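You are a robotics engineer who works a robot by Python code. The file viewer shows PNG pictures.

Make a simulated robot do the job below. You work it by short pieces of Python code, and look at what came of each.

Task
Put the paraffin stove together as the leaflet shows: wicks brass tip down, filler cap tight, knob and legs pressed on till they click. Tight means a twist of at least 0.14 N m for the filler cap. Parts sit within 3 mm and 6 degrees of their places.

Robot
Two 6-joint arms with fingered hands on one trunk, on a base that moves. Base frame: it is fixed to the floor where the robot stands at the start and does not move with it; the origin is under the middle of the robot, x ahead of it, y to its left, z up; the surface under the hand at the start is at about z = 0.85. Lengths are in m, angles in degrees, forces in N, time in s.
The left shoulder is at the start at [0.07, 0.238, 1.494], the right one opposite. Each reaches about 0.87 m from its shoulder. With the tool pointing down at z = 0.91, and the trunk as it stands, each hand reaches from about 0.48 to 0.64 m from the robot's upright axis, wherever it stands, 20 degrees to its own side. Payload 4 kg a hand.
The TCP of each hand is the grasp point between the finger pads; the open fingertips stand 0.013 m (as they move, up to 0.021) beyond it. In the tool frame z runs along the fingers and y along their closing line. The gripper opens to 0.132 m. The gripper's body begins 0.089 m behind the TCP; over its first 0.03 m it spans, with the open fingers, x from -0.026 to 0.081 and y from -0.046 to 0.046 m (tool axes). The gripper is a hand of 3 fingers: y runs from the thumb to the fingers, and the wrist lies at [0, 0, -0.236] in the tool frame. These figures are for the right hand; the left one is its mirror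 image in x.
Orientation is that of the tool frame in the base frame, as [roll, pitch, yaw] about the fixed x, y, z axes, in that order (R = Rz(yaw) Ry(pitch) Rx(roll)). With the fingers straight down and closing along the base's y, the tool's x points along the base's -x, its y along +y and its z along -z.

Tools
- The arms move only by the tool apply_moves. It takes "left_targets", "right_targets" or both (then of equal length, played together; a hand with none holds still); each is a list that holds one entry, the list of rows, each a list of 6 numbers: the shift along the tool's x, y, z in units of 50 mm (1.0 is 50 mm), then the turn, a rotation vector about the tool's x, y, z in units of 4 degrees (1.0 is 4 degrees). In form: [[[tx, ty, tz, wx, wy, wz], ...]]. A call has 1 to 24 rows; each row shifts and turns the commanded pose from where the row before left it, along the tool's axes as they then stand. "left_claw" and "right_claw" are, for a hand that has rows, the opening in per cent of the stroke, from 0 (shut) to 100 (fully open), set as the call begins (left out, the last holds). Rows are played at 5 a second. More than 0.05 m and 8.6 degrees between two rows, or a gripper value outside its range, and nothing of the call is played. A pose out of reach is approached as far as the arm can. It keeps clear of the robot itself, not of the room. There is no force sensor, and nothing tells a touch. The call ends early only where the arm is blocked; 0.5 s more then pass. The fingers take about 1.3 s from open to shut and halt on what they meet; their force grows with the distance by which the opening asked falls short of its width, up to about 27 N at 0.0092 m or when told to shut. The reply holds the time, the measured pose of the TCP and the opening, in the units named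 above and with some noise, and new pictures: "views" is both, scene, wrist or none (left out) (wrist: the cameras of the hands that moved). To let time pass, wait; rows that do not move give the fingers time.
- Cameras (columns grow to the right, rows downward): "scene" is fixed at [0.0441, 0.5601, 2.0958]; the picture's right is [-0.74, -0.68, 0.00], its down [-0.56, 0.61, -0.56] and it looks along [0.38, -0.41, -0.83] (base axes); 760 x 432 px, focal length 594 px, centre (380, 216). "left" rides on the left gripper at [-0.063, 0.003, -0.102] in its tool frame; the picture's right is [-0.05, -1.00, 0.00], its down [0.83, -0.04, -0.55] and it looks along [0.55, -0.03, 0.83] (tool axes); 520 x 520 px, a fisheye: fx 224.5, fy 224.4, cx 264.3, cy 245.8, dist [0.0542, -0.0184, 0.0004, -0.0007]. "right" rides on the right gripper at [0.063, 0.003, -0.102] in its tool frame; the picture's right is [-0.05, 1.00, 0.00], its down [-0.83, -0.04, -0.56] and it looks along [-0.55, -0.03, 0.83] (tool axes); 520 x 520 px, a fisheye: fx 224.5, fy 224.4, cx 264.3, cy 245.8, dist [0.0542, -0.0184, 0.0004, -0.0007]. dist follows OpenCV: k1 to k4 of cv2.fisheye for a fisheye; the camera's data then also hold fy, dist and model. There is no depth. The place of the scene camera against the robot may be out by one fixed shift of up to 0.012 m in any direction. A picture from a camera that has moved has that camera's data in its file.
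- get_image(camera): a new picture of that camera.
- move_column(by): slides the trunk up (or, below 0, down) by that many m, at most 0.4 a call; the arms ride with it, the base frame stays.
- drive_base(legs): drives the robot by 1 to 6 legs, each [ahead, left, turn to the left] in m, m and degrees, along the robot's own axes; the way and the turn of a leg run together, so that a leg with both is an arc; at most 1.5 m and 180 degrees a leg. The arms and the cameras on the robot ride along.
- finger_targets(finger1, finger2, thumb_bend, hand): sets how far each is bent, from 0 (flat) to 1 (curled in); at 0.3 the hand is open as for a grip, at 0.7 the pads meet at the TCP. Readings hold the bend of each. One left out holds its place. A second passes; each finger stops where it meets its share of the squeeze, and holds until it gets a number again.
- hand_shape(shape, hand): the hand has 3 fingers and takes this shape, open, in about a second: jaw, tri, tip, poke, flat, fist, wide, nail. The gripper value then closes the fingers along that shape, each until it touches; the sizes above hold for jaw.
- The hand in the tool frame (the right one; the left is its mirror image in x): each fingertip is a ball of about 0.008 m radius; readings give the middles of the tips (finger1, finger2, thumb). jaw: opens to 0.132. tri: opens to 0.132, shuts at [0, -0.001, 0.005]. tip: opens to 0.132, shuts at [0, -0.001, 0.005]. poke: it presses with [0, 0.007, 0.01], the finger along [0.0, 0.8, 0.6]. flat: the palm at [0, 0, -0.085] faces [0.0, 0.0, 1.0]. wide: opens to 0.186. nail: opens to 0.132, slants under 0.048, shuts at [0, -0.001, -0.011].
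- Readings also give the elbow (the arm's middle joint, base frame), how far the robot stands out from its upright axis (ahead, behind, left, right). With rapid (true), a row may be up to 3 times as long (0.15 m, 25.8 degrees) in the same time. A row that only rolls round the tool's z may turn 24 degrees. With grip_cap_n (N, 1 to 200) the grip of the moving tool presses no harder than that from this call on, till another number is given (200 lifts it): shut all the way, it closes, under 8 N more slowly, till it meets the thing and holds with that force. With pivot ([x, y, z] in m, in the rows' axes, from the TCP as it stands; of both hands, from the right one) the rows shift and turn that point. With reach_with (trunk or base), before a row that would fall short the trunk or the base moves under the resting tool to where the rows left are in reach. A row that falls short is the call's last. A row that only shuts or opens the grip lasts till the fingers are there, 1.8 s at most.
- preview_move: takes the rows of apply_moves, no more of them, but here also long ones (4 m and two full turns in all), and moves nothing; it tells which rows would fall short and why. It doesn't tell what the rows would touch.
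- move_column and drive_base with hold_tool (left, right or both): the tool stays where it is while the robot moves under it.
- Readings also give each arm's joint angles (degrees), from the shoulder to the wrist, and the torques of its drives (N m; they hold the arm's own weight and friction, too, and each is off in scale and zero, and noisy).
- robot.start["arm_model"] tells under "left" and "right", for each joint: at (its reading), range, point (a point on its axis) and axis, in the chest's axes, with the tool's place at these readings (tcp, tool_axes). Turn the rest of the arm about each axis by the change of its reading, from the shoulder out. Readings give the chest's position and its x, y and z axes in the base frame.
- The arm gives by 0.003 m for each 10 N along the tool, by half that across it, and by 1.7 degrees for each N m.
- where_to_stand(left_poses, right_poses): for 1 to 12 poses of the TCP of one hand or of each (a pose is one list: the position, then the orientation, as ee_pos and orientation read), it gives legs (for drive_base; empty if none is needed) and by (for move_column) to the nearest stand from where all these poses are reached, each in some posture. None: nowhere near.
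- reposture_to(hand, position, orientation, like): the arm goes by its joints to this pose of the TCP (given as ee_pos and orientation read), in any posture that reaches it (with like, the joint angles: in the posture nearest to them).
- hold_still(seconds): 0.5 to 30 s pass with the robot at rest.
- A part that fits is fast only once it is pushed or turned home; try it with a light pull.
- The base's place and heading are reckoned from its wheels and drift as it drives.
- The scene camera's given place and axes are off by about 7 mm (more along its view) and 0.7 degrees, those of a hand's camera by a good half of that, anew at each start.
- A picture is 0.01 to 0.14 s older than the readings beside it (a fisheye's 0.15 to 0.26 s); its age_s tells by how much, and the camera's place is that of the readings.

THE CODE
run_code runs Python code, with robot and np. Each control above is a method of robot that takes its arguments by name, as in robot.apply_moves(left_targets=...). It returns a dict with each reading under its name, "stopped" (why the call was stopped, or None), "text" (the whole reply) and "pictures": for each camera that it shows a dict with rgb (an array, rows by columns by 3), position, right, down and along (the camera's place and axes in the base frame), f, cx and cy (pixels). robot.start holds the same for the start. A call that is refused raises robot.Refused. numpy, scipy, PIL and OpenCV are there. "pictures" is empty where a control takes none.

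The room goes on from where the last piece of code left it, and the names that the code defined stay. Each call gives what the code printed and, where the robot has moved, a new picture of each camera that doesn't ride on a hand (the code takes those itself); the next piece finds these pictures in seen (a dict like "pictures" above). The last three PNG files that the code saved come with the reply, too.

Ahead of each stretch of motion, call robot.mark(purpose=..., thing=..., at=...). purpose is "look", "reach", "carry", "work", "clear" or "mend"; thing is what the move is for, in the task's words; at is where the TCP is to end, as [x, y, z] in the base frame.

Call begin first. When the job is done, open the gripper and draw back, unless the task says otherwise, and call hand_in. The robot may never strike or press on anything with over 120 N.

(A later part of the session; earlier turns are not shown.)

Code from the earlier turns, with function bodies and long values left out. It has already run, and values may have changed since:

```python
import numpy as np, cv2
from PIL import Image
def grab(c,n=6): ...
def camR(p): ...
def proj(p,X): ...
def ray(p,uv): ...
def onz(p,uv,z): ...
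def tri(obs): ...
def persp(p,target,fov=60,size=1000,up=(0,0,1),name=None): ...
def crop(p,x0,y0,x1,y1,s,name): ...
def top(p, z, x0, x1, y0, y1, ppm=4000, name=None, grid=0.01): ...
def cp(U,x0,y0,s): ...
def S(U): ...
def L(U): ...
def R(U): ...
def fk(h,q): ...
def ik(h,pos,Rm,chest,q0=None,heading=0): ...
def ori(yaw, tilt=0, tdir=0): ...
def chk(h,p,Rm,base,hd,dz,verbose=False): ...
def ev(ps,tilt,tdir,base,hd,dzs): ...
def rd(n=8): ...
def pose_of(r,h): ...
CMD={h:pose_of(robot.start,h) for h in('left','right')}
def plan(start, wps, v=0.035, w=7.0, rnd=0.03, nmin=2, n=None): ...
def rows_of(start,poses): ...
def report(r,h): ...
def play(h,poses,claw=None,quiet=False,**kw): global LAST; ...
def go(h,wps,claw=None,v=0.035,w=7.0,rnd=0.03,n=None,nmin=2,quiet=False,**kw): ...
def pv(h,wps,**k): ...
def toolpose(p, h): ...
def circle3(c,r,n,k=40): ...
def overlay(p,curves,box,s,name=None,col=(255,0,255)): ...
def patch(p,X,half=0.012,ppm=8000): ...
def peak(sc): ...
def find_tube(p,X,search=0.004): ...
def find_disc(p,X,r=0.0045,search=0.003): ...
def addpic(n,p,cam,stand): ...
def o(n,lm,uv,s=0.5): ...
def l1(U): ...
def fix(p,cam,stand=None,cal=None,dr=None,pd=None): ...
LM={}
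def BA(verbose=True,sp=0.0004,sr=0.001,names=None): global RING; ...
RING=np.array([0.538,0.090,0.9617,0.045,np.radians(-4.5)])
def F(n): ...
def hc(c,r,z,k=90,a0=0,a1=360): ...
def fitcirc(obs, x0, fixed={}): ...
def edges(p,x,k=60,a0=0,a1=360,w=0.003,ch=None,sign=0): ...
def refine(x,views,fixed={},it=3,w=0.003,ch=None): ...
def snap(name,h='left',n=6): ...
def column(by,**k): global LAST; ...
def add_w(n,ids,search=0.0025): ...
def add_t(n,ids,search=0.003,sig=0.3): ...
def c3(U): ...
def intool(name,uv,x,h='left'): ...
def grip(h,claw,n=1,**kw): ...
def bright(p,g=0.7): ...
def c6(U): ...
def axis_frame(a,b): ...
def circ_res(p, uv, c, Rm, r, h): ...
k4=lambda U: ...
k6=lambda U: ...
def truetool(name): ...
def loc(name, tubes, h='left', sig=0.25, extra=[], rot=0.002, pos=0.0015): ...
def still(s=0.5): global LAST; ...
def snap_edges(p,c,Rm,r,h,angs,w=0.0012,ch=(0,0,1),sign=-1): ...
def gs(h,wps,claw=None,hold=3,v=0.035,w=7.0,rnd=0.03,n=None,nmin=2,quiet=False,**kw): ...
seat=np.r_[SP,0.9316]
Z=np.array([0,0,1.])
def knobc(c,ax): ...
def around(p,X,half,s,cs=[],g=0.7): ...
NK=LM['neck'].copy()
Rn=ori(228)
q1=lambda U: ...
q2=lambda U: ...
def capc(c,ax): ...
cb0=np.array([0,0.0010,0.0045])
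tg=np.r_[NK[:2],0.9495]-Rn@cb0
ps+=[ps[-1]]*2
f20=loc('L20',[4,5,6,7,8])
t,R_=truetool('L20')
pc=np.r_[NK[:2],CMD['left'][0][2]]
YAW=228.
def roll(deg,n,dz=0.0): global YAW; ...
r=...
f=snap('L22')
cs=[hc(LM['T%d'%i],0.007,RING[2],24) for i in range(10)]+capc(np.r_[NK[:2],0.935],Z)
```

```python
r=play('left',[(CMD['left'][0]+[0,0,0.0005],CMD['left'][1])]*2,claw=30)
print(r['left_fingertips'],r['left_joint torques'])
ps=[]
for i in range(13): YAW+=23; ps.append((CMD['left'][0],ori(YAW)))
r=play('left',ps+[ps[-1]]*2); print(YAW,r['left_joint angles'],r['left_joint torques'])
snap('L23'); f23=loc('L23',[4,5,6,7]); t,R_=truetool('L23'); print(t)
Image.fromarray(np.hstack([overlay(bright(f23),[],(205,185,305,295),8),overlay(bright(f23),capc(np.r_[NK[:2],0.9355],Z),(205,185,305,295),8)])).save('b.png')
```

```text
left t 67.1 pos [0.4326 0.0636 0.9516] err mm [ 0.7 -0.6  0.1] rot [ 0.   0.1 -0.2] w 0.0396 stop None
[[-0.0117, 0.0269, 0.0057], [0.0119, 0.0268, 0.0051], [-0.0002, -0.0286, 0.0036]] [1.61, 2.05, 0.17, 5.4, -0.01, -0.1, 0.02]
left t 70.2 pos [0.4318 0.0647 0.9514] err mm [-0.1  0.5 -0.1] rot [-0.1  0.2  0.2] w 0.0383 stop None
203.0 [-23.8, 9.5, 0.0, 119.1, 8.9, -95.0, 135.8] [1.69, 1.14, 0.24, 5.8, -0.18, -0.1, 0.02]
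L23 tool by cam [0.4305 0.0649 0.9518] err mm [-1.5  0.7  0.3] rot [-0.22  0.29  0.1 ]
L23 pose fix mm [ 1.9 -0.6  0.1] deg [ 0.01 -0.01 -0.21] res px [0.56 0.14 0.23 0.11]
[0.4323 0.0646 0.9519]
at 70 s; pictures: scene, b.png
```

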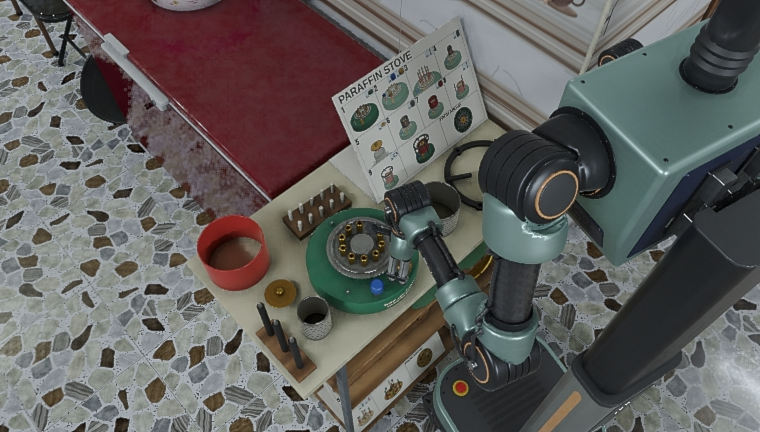

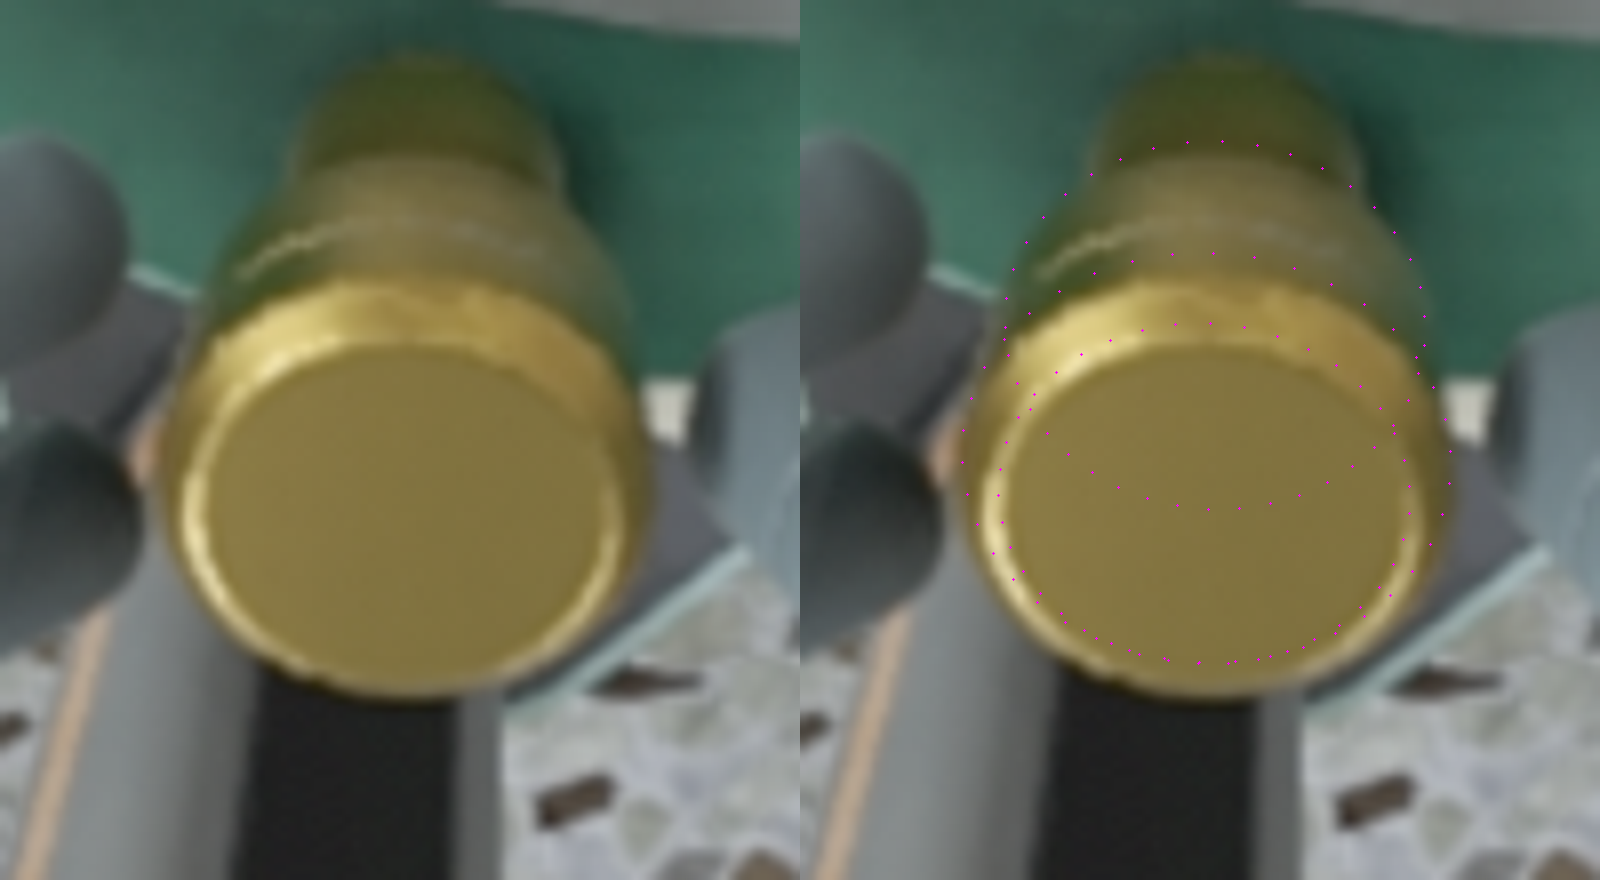

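```python
r=play('left',[(np.r_[NK[:2],0.9535],CMD['left'][1])]*4,claw=0)
print(r['left_fingertips'],r['left_joint torques'])
r=roll(45,3,-0.005)
k=0
while abs(r['left_joint torques'][6])<0.13 and k<3:
    r=roll(40,2); k+=1
f=snap('L24')
cs=[hc(LM['T%d'%i],0.007,RING[2],24) for i in range(10)]+capc(np.r_[NK[:2],0.935],Z)
_=overlay(bright(f),cs,(100,120,460,400),4,'a.png')
```

```text
left t 71.5 pos [0.4324 0.063  0.952 ] err mm [ 0.5 -1.2 -1.5] rot [-0.   0.1 -0.1] w 0.0244 stop None
[[-0.0123, 0.0197, 0.0052], [0.0117, 0.0204, 0.005], [0.0006, -0.0202, 0.0037]] [1.9, 1.48, 0.09, 5.69, -0.36, -0.31, -0.02]
left t 72.9 pos [0.4309 0.0632 0.9507] err mm [-1.  -1.   2.2] rot [-0.1  0.  -0.1] w 0.0245 stop None
   yaw 158.0 q7 90.2 tq [1.52, 1.64, 0.09, 3.83, -0.67, 0.25, -0.01] [[-0.0122, 0.0189, 0.0048], [0.0117, 0.0204, 0.005], [0.0006, -0.0202, 0.0037]]
left t 73.6 pos [0.4305 0.063  0.9505] err mm [-1.4 -1.2  2. ] rot [0.1 0.3 0.1] w 0.0245 stop None
   yaw 118.0 q7 50.5 tq [2.22, 2.06, 0.05, 4.36, -0.8, 0.3, -0.04] [[-0.0122, 0.0189, 0.0048], [0.0117, 0.0204, 0.005], [0.0006, -0.0202, 0.0037]]
left t 74.5 pos [0.4303 0.064  0.9496] err mm [-1.6 -0.2  1.1] rot [-0.1 -0.2  0.1] w 0.0245 stop None
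   yaw 78.0 q7 10.5 tq [2.44, 2.52, 0.2, 4.94, -0.35, 0.66, -0.02] [[-0.0122, 0.0189, 0.0048], [0.0117, 0.0204, 0.005], [0.0006, -0.0202, 0.0037]]
left t 75.4 pos [0.4305 0.0656 0.9506] err mm [-1.4  1.4  2.1] rot [ 0.  -0.  -0.2] w 0.0245 stop None
   yaw 38.0 q7 -29.7 tq [3.51, 0.81, 0.2, 5.0, -0.33, 0.8, -0.05] [[-0.0122, 0.0189, 0.0048], [0.0117, 0.0204, 0.005], [0.0006, -0.0202, 0.0037]]
L24 tool by cam [0.4312 0.0651 0.9501] err mm [-0.7  0.9  1.6] rot [ 0.09  0.02 -0.16]
at 75 s; pictures: scene, a.png
```

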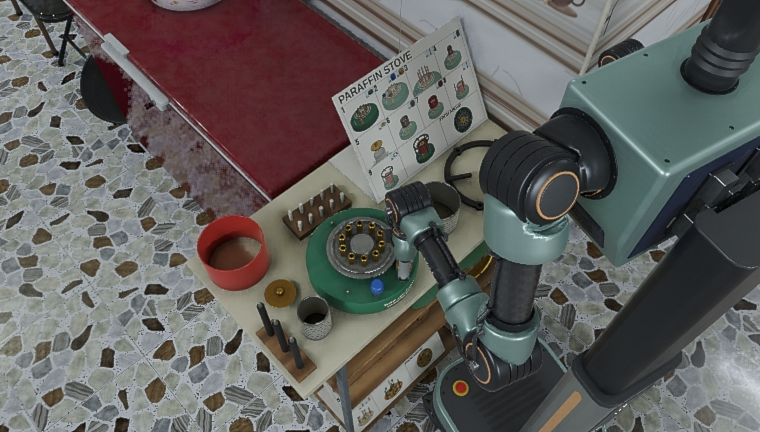

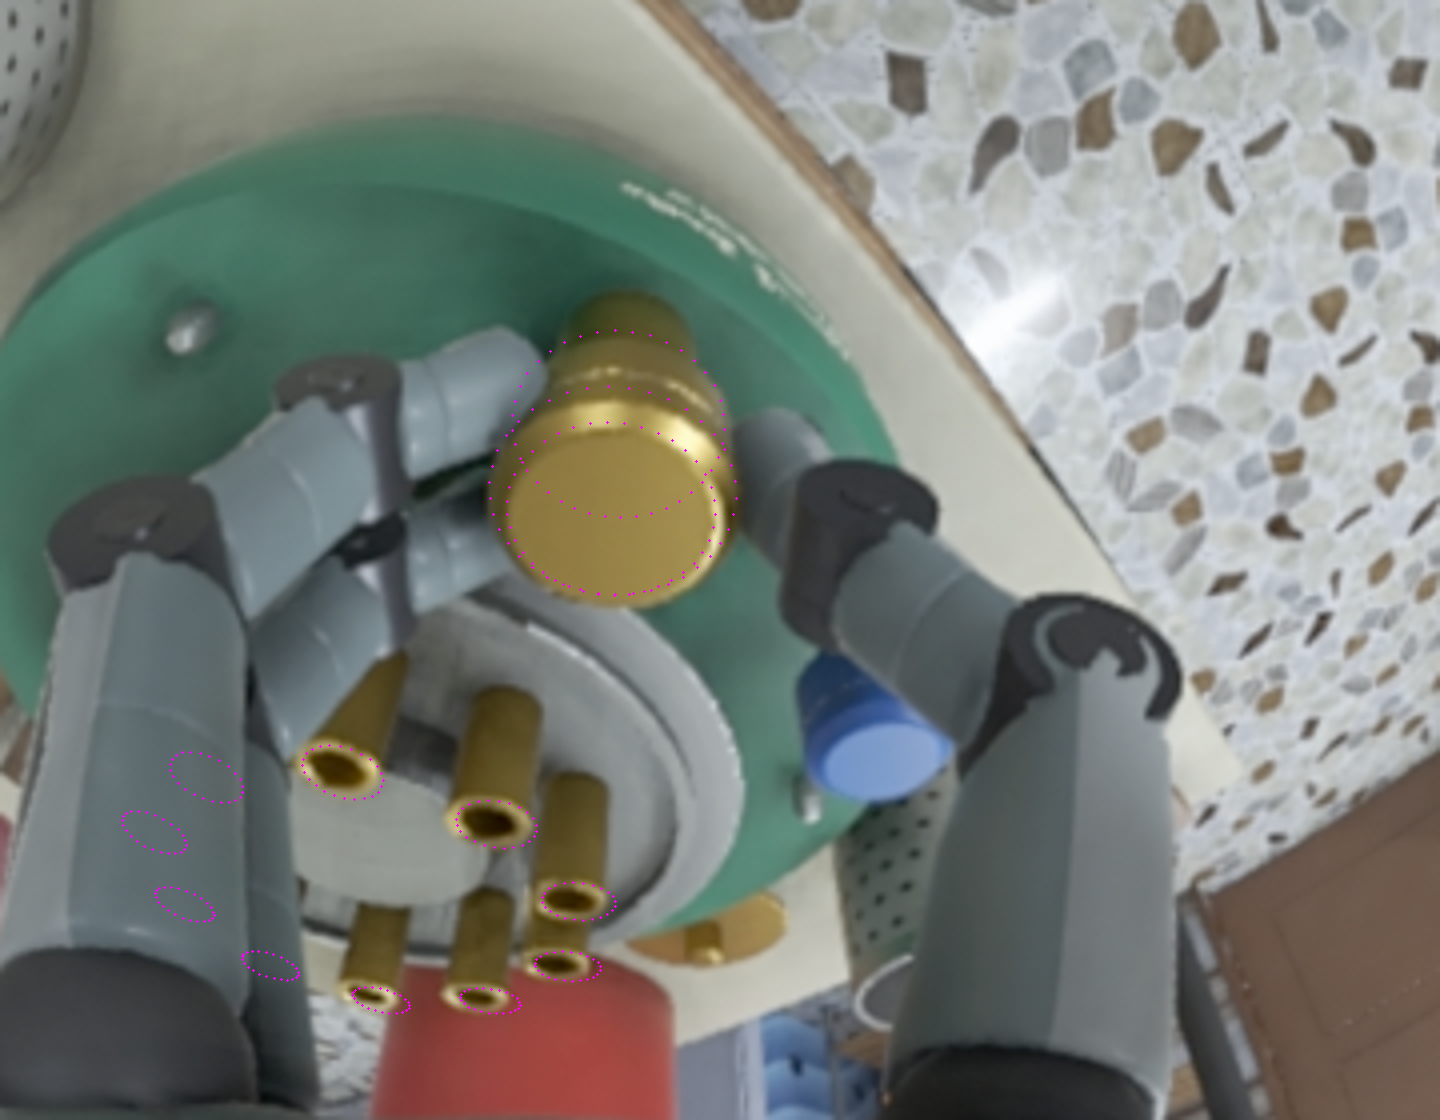

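```python
r=roll(44,2,-0.0012)
while abs(r['left_joint torques'][6])<0.13 and r['left_joint angles'][6]>-155:
    r=roll(min(30,r['left_joint angles'][6]+166),2)
f=snap('L25')
cs=[hc(LM['T%d'%i],0.007,RING[2],24) for i in range(10)]+capc(np.r_[NK[:2],0.935],Z)
_=overlay(bright(f),cs,(100,120,460,400),4,'a.png')
```

```text
left t 76.3 pos [0.4309 0.065  0.9489] err mm [-1.   0.8  1.6] rot [ 0.3 -0.2  0.2] w 0.0245 stop None
   yaw -6.0 q7 -73.6 tq [1.94, 0.73, -0.15, 4.44, 0.46, 0.82, -0.04] [[-0.0122, 0.0189, 0.0048], [0.0117, 0.0204, 0.005], [0.0006, -0.0202, 0.0037]]
left t 77.1 pos [0.4316 0.0651 0.9506] err mm [-0.3  0.9  3.3] rot [ 0.1 -0.1  0.2] w 0.0245 stop None
   yaw -36.0 q7 -103.5 tq [2.29, -0.37, 0.1, 4.53, 0.55, 0.61, -0.01] [[-0.0122, 0.0189, 0.0048], [0.0117, 0.0204, 0.005], [0.0006, -0.0202, 0.0037]]
left t 77.9 pos [0.4326 0.0651 0.9484] err mm [0.7 0.9 1.1] rot [ 0.  -0.1  0.3] w 0.0245 stop None
   yaw -66.0 q7 -133.1 tq [1.18, 0.55, 0.18, 4.9, 0.27, 0.29, -0.01] [[-0.0122, 0.0189, 0.0048], [0.0117, 0.0204, 0.005], [0.0006, -0.0202, 0.0037]]
left t 78.7 pos [0.4327 0.0652 0.949 ] err mm [0.8 1.  1.7] rot [-0.1 -0.1  0.3] w 0.0245 stop None
   yaw -96.0 q7 -163.3 tq [1.96, 0.34, 0.06, 4.59, 0.21, 0.07, -0.05] [[-0.0122, 0.0189, 0.0048], [0.0117, 0.0204, 0.005], [0.0006, -0.0202, 0.0037]]
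L25 tool by cam [0.4327 0.0649 0.9493] err mm [0.8 0.7 2. ] rot [-0.27 -0.05  0.1 ]
at 79 s; pictures: scene, a.png
```

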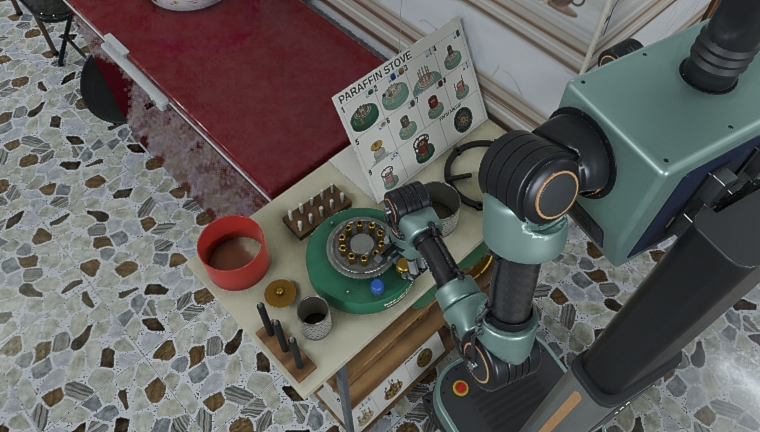

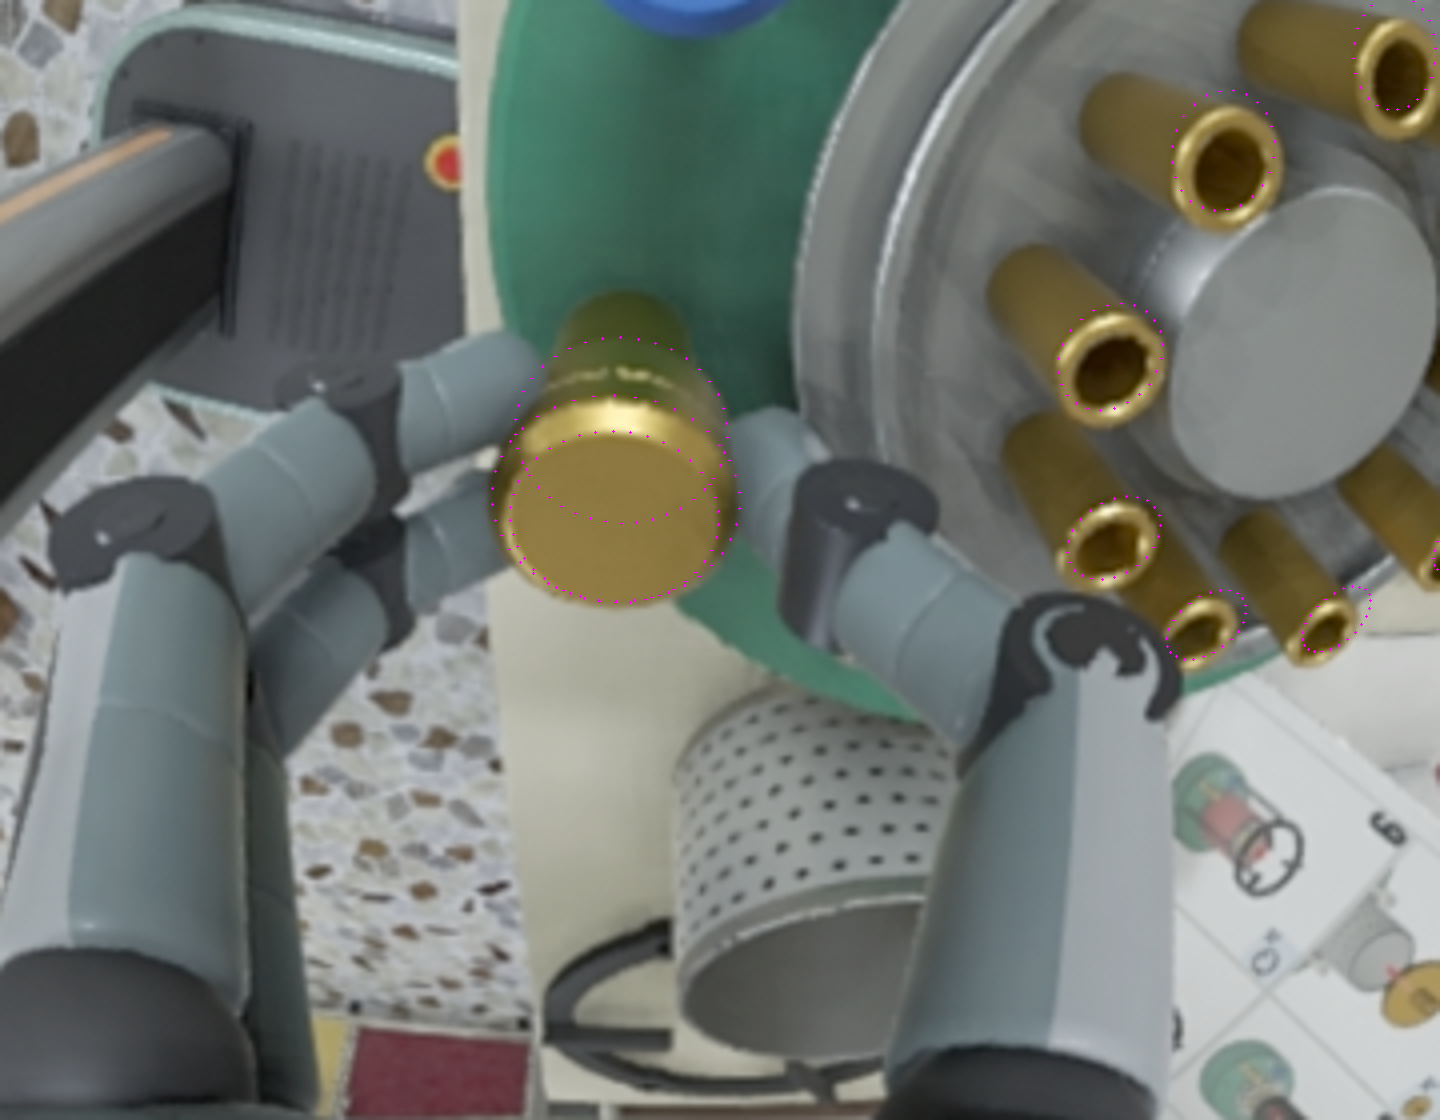

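```python
def rewind(n,z):
    global YAW
    r=play('left',[(np.r_[NK[:2],z-0.002],CMD['left'][1]),(np.r_[NK[:2],z],CMD['left'][1])],claw=30)
    ps=[]
    for i in range(n): YAW+=23; ps.append((CMD['left'][0],ori(YAW)))
    return play('left',ps+[ps[-1]]*2)
r=rewind(13,0.9515)
snap('L26'); f26=loc('L26',[4,5,6,7]); t,R_=truetool('L26'); print(t)
Image.fromarray(np.hstack([overlay(bright(f23),capc(np.r_[NK[:2],0.9355],Z),(205,185,305,295),8),overlay(bright(f26),capc(np.r_[NK[:2],0.9355],Z),(205,185,305,295),8)])).save('b.png')
r=play('left',[CMD['left']]*4,claw=0)
print(r['left_fingertips'],r['left_joint torques'])
r=roll(36,2,-0.004)
k=0
while abs(r['left_joint torques'][6])<0.11 and k<4:
    r=roll(36,2); k+=1
```

```text
left t 80.3 pos [0.4334 0.064  0.9511] err mm [ 1.5 -0.2 -0.4] rot [-0.1 -0.1  0.1] w 0.0398 stop None
left t 83.3 pos [0.4346 0.0641 0.9514] err mm [ 2.7 -0.1 -0.1] rot [-0.2 -0.1  0.1] w 0.0398 stop None
L26 tool by cam [0.4336 0.066  0.9532] err mm [1.6 1.8 1.7] rot [-0.09  0.07  0.08]
L26 pose fix mm [ 0.8 -1.1 -0.9] deg [ 0.01  0.01 -0.39] res px [0.6  0.25 0.33 0.27]
[0.4342 0.0653 0.9523]
left t 85.0 pos [0.4347 0.0646 0.9514] err mm [ 2.8  0.4 -0.1] rot [-0.2  0.  -0.1] w 0.0256 stop None
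[[-0.012, 0.0178, 0.0039], [0.0121, 0.0197, 0.0042], [0.0004, -0.0227, 0.0036]] [2.12, 1.96, 0.26, 5.84, -0.06, -0.13, 0.05]
left t 86.1 pos [0.4334 0.0634 0.9499] err mm [ 1.5 -0.8  2.4] rot [-0.3 -0.2 -0. ] w 0.0251 stop None
   yaw 167.0 q7 99.6 tq [0.1, 2.31, 0.16, 3.81, -0.37, -0.18, -0.03] [[-0.012, 0.0178, 0.0039], [0.0121, 0.0197, 0.0042], [0.0004, -0.0227, 0.0036]]
left t 86.9 pos [0.4326 0.0629 0.9499] err mm [ 0.7 -1.3  2.4] rot [-0.2  0.1  0.2] w 0.0251 stop None
   yaw 131.0 q7 63.7 tq [1.09, 2.5, 0.12, 4.24, -0.88, 0.03, -0.06] [[-0.012, 0.0178, 0.0039], [0.0122, 0.0188, 0.005], [0.0004, -0.0227, 0.0036]]
left t 87.8 pos [0.4328 0.0617 0.9497] err mm [ 0.9 -2.5  2.2] rot [-0.5 -0.   0.1] w 0.0251 stop None
   yaw 95.0 q7 27.8 tq [0.81, 3.76, 0.34, 3.85, -1.19, 0.19, -0.08] [[-0.012, 0.0178, 0.0039], [0.0122, 0.0188, 0.005], [0.0004, -0.0227, 0.0036]]
left t 88.7 pos [0.431  0.0627 0.9494] err mm [-0.9 -1.5  1.9] rot [-0.2  0.2 -0.1] w 0.0252 stop None
   yaw 59.0 q7 -8.5 tq [2.42, 3.16, 0.29, 3.98, -1.08, 0.4, 0.01] [[-0.012, 0.0178, 0.0039], [0.0122, 0.0188, 0.005], [0.0004, -0.0227, 0.0036]]
left t 89.5 pos [0.43   0.0644 0.9492] err mm [-1.9  0.2  1.7] rot [-0.1  0.1  0. ] w 0.0252 stop None
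   yaw 23.0 q7 -44.5 tq [2.85, 2.28, 0.11, 5.33, -0.86, 0.78, -0.06] [[-0.012, 0.0178, 0.0039], [0.0122, 0.0188, 0.005], [0.0004, -0.0227, 0.0036]]
at 89 s; pictures: scene, b.png
```

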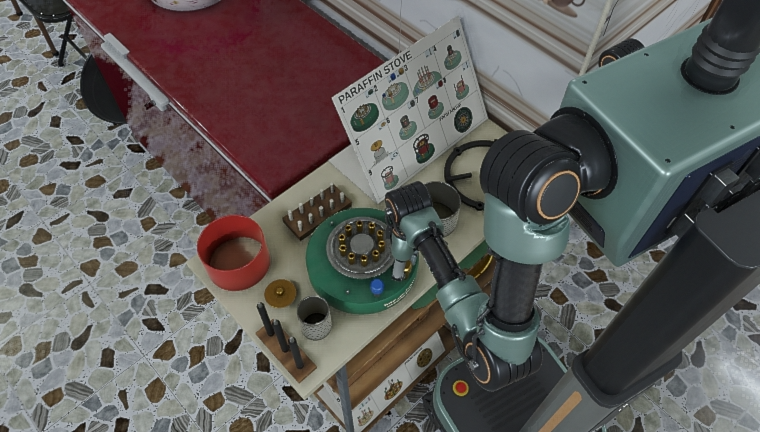

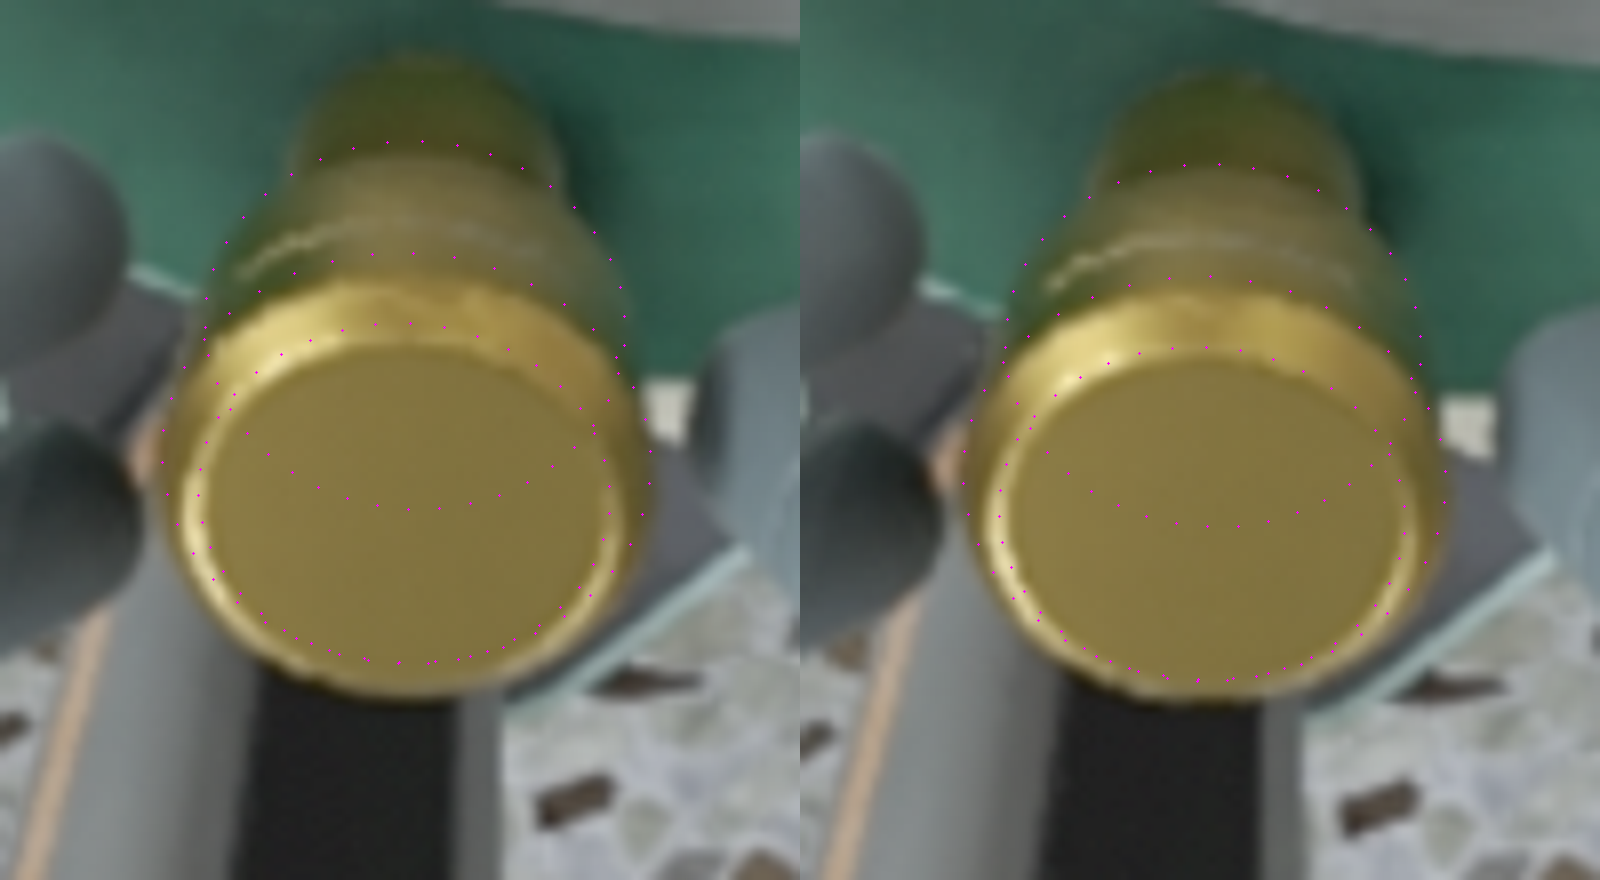

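```python
r=roll(36,2,-0.0006)
while abs(r['left_joint torques'][6])<0.11 and r['left_joint angles'][6]>-155:
    r=roll(min(29,r['left_joint angles'][6]+167),2)
f=snap('L27')
cs=[hc(LM['T%d'%i],0.007,RING[2],24) for i in range(10)]+capc(np.r_[NK[:2],0.935],Z)
_=overlay(bright(f),cs,(100,120,460,400),4,'a.png')
```

```text
left t 90.4 pos [0.4307 0.0647 0.9492] err mm [-1.2  0.5  2.3] rot [0.1 0.4 0.1] w 0.0255 stop None
   yaw -13.0 q7 -80.5 tq [3.42, 1.91, 0.03, 4.53, -0.44, 1.12, -0.03] [[-0.012, 0.0178, 0.0039], [0.0122, 0.0188, 0.005], [0.0004, -0.0227, 0.0036]]
left t 91.4 pos [0.4314 0.0658 0.948 ] err mm [-0.5  1.6  1.1] rot [-0.   0.1  0. ] w 0.0256 stop None
   yaw -42.0 q7 -109.6 tq [3.22, 1.0, 0.21, 4.5, -0.16, 0.93, -0.02] [[-0.012, 0.0178, 0.0039], [0.0116, 0.0204, 0.0046], [-0.0009, -0.0223, 0.0037]]
left t 92.1 pos [0.4307 0.0648 0.9477] err mm [-1.2  0.6  0.8] rot [-0.1 -0.   0.2] w 0.0252 stop None
   yaw -71.0 q7 -138.2 tq [2.26, 0.24, 0.11, 4.98, 0.18, 0.71, -0.05] [[-0.012, 0.0178, 0.0039], [0.0116, 0.0204, 0.0046], [-0.0009, -0.0223, 0.0037]]
left t 92.9 pos [0.4325 0.066  0.9487] err mm [0.6 1.8 1.8] rot [ 0.2 -0.1  0.2] w 0.0252 stop None
   yaw -99.80000000000001 q7 -167.2 tq [2.07, -0.11, 0.08, 5.24, 0.64, 0.41, -0.08] [[-0.012, 0.0178, 0.0039], [0.0116, 0.0204, 0.0046], [-0.0009, -0.0223, 0.0037]]
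L27 tool by cam [0.4319 0.0657 0.9484] err mm [-0.1  1.5  1.5] rot [ 0.3  -0.2   0.14]
at 93 s; pictures: scene, a.png
```

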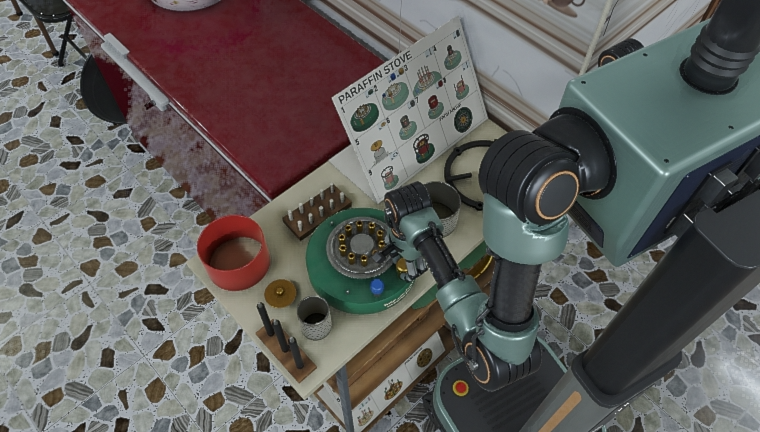

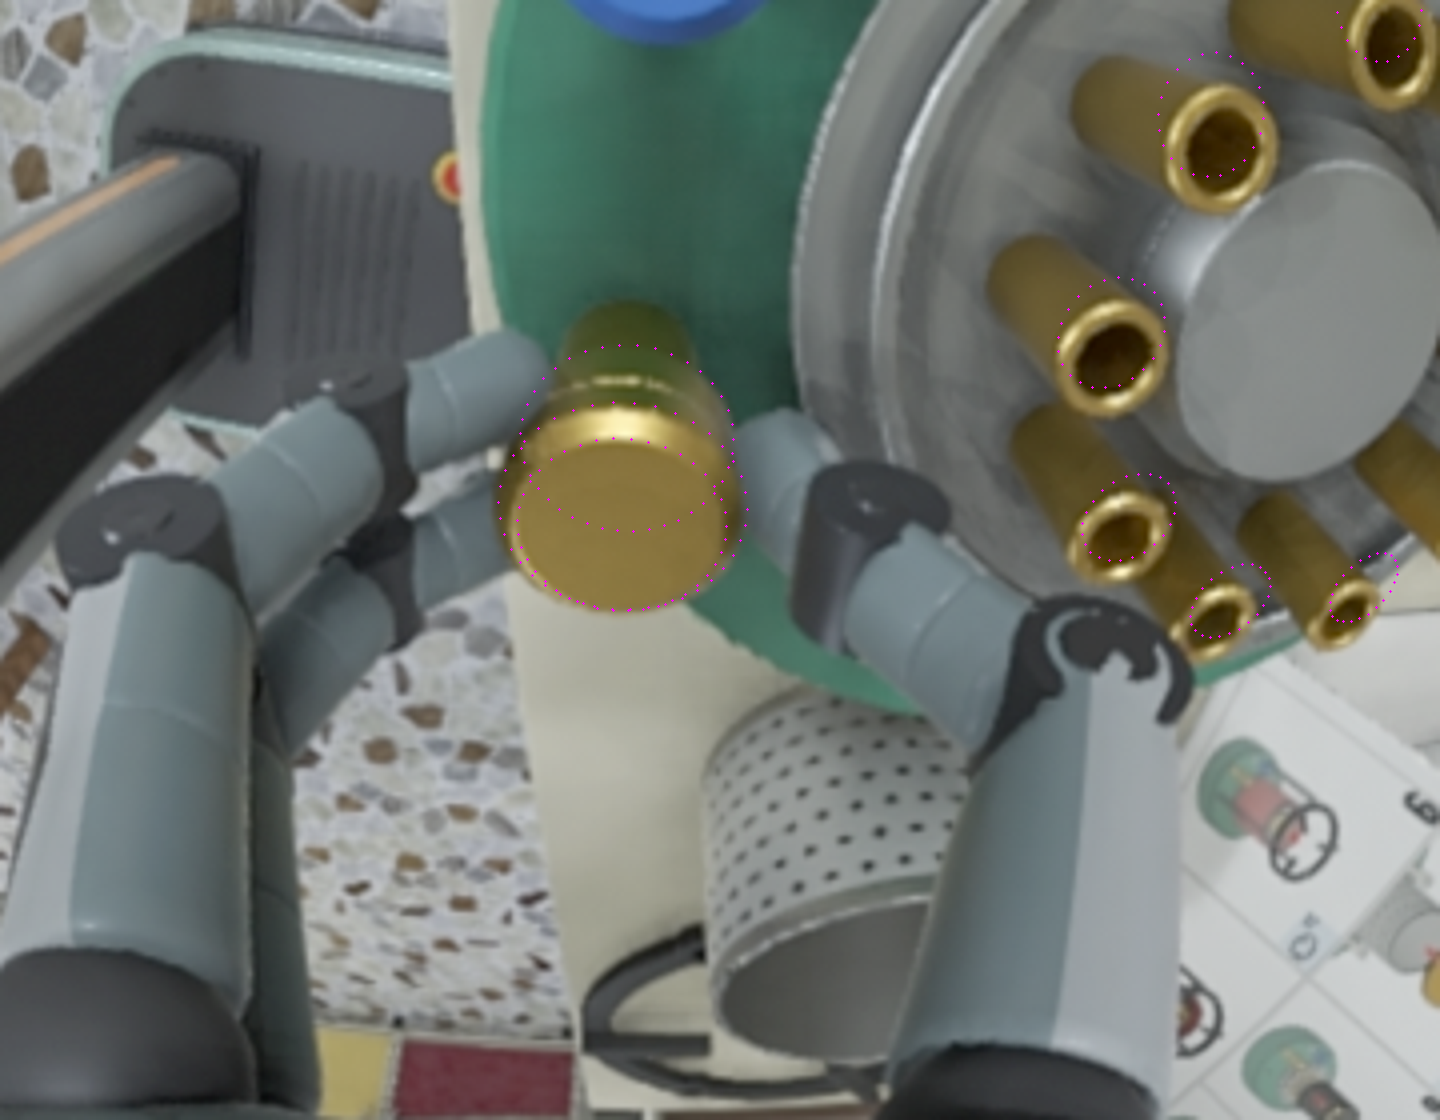

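```python
r=gs('left',[(np.r_[NK[:2],0.9505],None)],n=2,hold=3); print(r['left_joint torques'],r['left_fingertips'])
snap('L28'); f28=loc('L28',[3,4,5,6,7]); t,R_=truetool('L28'); print(t)
Image.fromarray(np.hstack([overlay(bright(F('L27')),[],(205,185,305,295),8),overlay(bright(f28),capc(np.r_[NK[:2],0.9345],Z),(205,185,305,295),8)])).save('b.png')
```

```text
left t 94.0 pos [0.4325 0.0657 0.9491] err mm [ 0.6  1.5 -1.4] rot [ 0.1 -0.1  0.2] w 0.025 stop None
[3.88, 1.17, 0.0, 6.89, -0.04, 0.51, -0.02] [[-0.012, 0.0178, 0.0039], [0.0116, 0.0204, 0.0046], [-0.0009, -0.0223, 0.0037]]
L28 tool by cam [0.432  0.0659 0.949 ] err mm [ 0.   1.7 -1.5] rot [ 0.21 -0.16  0.19]
L28 pose fix mm [0.4 0.5 0.4] deg [-0.02  0.05  0.03] res px [0.41 0.34 0.16 0.15 0.11]
[0.4323 0.0664 0.9495]
at 94 s; pictures: scene, b.png
```

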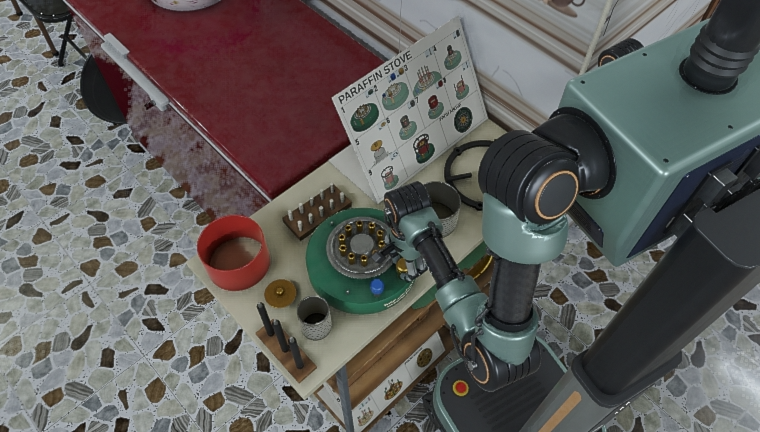

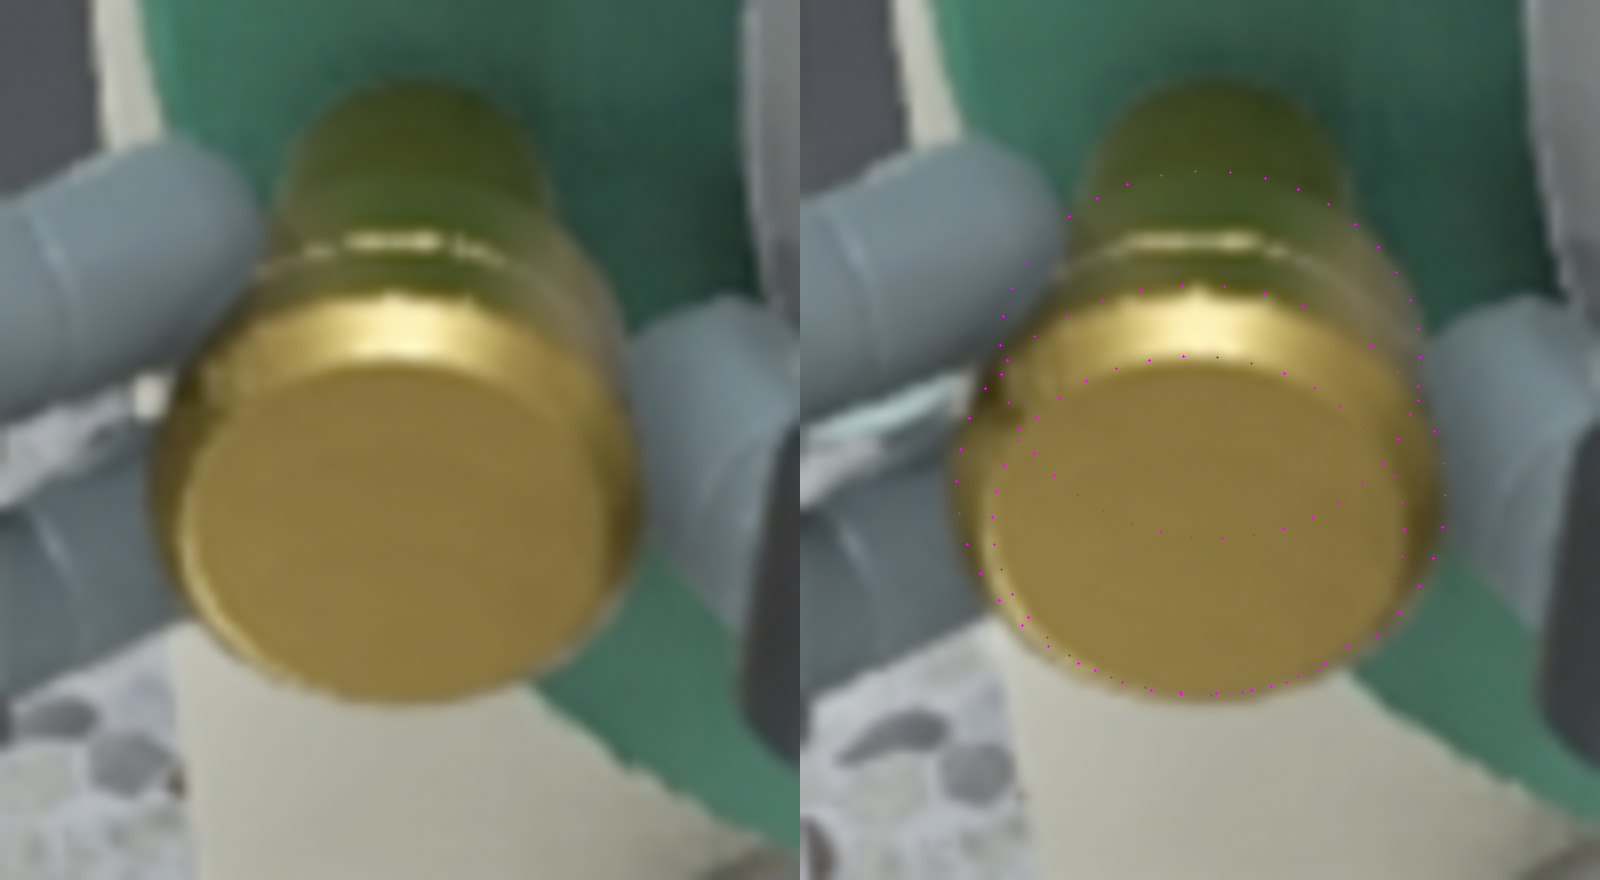

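```python
robot.mark(purpose='work',thing='filler cap',at=[NK[0],NK[1],0.948])
CMD['left']=(CMD['left'][0]+[0.0018,0.0008,0.0003],CMD['left'][1])
r=rewind(14,0.9515)
snap('L29'); f29=loc('L29',[4,5,6,7]); t,R_=truetool('L29'); print(t)
Image.fromarray(np.hstack([overlay(bright(f26),capc(np.r_[NK[:2],0.9355],Z),(205,185,305,295),8),overlay(bright(f29),capc(np.r_[NK[:2],0.9355],Z),(205,185,305,295),8)])).save('b.png')
r=play('left',[CMD['left']]*4,claw=0)
print(r['left_fingertips'],r['left_joint torques'])
r=roll(30,2,-0.003)
while r['left_joint torques'][6]>-0.12 and r['left_joint angles'][6]>-155:
    r=roll(min(40,r['left_joint angles'][6]+167),2)
```

```text
left t 94.9 pos [0.4327 0.0623 0.9517] err mm [ 0.8 -1.9  0.2] rot [ 0.1 -0.1  0.2] w 0.0354 stop None
left t 98.6 pos [0.4307 0.0638 0.951 ] err mm [-1.2 -0.4 -0.5] rot [-0.1  0.2 -0.1] w 0.0395 stop None
L29 tool by cam [0.4303 0.0652 0.9507] err mm [-1.7  1.  -0.8] rot [-0.13  0.24 -0.15]
L29 pose fix mm [ 0.4 -0.8 -0.1] deg [ 0.06  0.01 -0.05] res px [0.49 0.47 0.35 0.25]
[0.4306 0.0646 0.9506]
left t 100.9 pos [0.4306 0.0647 0.9508] err mm [-1.3  0.5 -0.7] rot [-0.1  0.1 -0.1] w 0.0262 stop None
[[-0.0129, 0.019, 0.0047], [0.0121, 0.0178, 0.0055], [0.0, -0.0232, 0.0038]] [1.5, 0.93, 0.26, 6.2, -0.02, -0.32, -0.01]
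left t 101.8 pos [0.4293 0.0645 0.9492] err mm [-2.6  0.3  0.7] rot [ 0.   0.  -0.1] w 0.0255 stop None
   yaw 192.2 q7 124.5 tq [0.22, 1.1, 0.31, 5.33, 0.42, -0.29, -0.04] [[-0.0129, 0.019, 0.0047], [0.0121, 0.0178, 0.0055], [-0.0005, -0.023, 0.0041]]
left t 102.7 pos [0.4295 0.0647 0.9489] err mm [-2.4  0.5  0.4] rot [-0.2  0.1 -0.3] w 0.0255 stop None
   yaw 152.2 q7 84.3 tq [0.47, 1.02, 0.25, 4.66, 0.35, -0.38, -0.04] [[-0.0129, 0.019, 0.0047], [0.0121, 0.0178, 0.0055], [-0.0005, -0.023, 0.0041]]
left t 103.5 pos [0.432  0.0643 0.9483] err mm [ 0.1  0.1 -0.2] rot [-0.2  0.  -0.1] w 0.0255 stop None
   yaw 112.19999999999999 q7 44.6 tq [0.78, 0.34, -0.07, 4.77, 0.27, -0.43, 0.0] [[-0.0129, 0.019, 0.0047], [0.0121, 0.0178, 0.0055], [-0.0005, -0.023, 0.0041]]
left t 104.3 pos [0.4319 0.0646 0.9481] err mm [-0.   0.4 -0.4] rot [ 0.   0.1 -0.1] w 0.0255 stop None
   yaw 72.19999999999999 q7 4.4 tq [0.81, 0.8, 0.02, 4.3, 0.5, -0.5, -0.23] [[-0.0129, 0.019, 0.0047], [0.0121, 0.0178, 0.0055], [-0.0005, -0.023, 0.0041]]
at 104 s; pictures: scene, b.png
```

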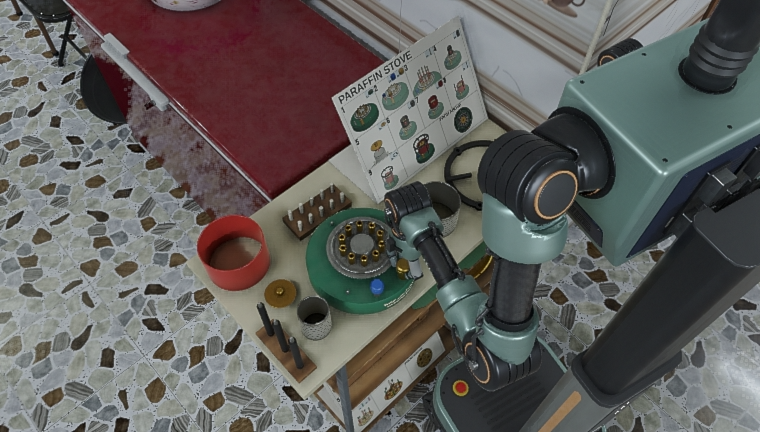

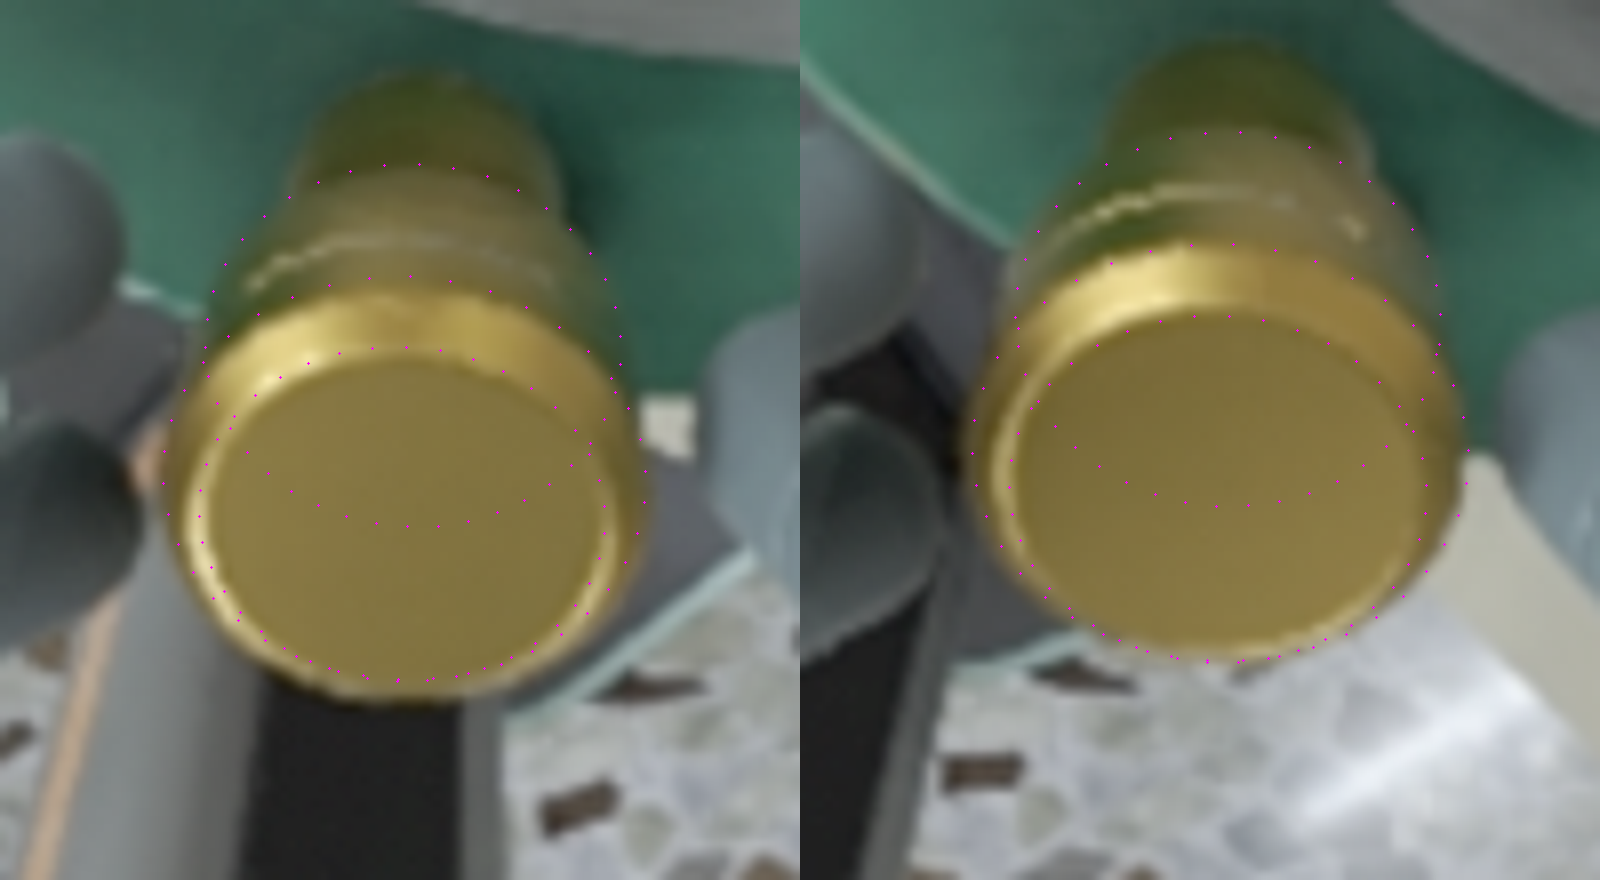

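```python
r=roll(4,1)
r=still(); print(r['left_joint torques'],r['left_fingertips'],r['left_joint angles'])
```

```text
left t 104.8 pos [0.432  0.0648 0.948 ] err mm [ 0.1  0.6 -0.5] rot [0.1 0.1 0.1] w 0.0255 stop None
   yaw 68.19999999999999 q7 0.6 tq [-0.55, -0.68, 0.04, 4.91, 0.93, -0.51, -0.18] [[-0.0129, 0.019, 0.0047], [0.0121, 0.0178, 0.0055], [-0.0005, -0.023, 0.0041]]
[-0.12, -0.55, 0.15, 4.71, 1.05, -0.56, -0.19] [[-0.0129, 0.019, 0.0047], [0.0121, 0.0178, 0.0055], [-0.0005, -0.023, 0.0041]] [-23.9, 9.0, 0.0, 118.7, 8.0, -94.5, 0.5]
at 105 s; pictures: scene
```

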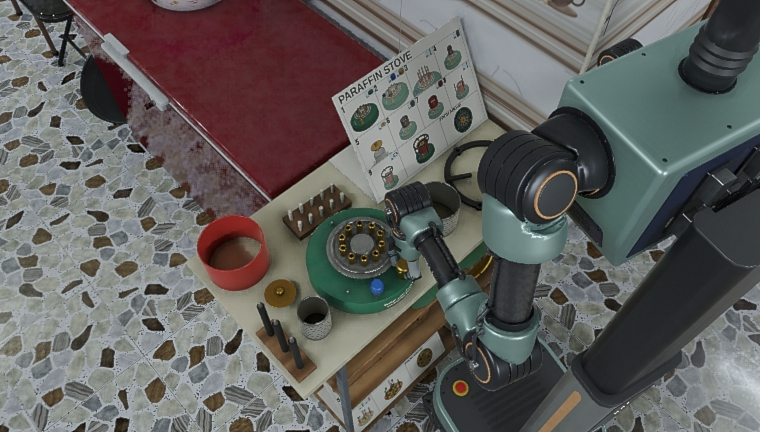

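```python
f=snap('L30'); S3=grab('scene',10)
cs=[hc(LM['T%d'%i],0.007,RING[2],24) for i in range(10)]+capc(np.r_[NK[:2],0.9345],Z)+[hc(LM[k],0.003,0.915,12) for k in('studA','studB','studC')]+knobc(seat,Z)
_=overlay(bright(f),cs,(60,60,500,420),3,'a.png')
fs=F('S0')|{'rgb':S3['rgb']}
Image.fromarray(np.hstack([overlay(F('S0'),cs[:10]+cs[13:16],(320,210,420,300),8),overlay(fs,cs[:10]+cs[13:16],(320,210,420,300),8)])).save('b.png')
```

```text
L30 tool by cam [0.4306 0.0667 0.9477] err mm [-1.3  2.5 -0.8] rot [0.3  0.03 0.06]
at 105 s; pictures: a.png, b.png
```

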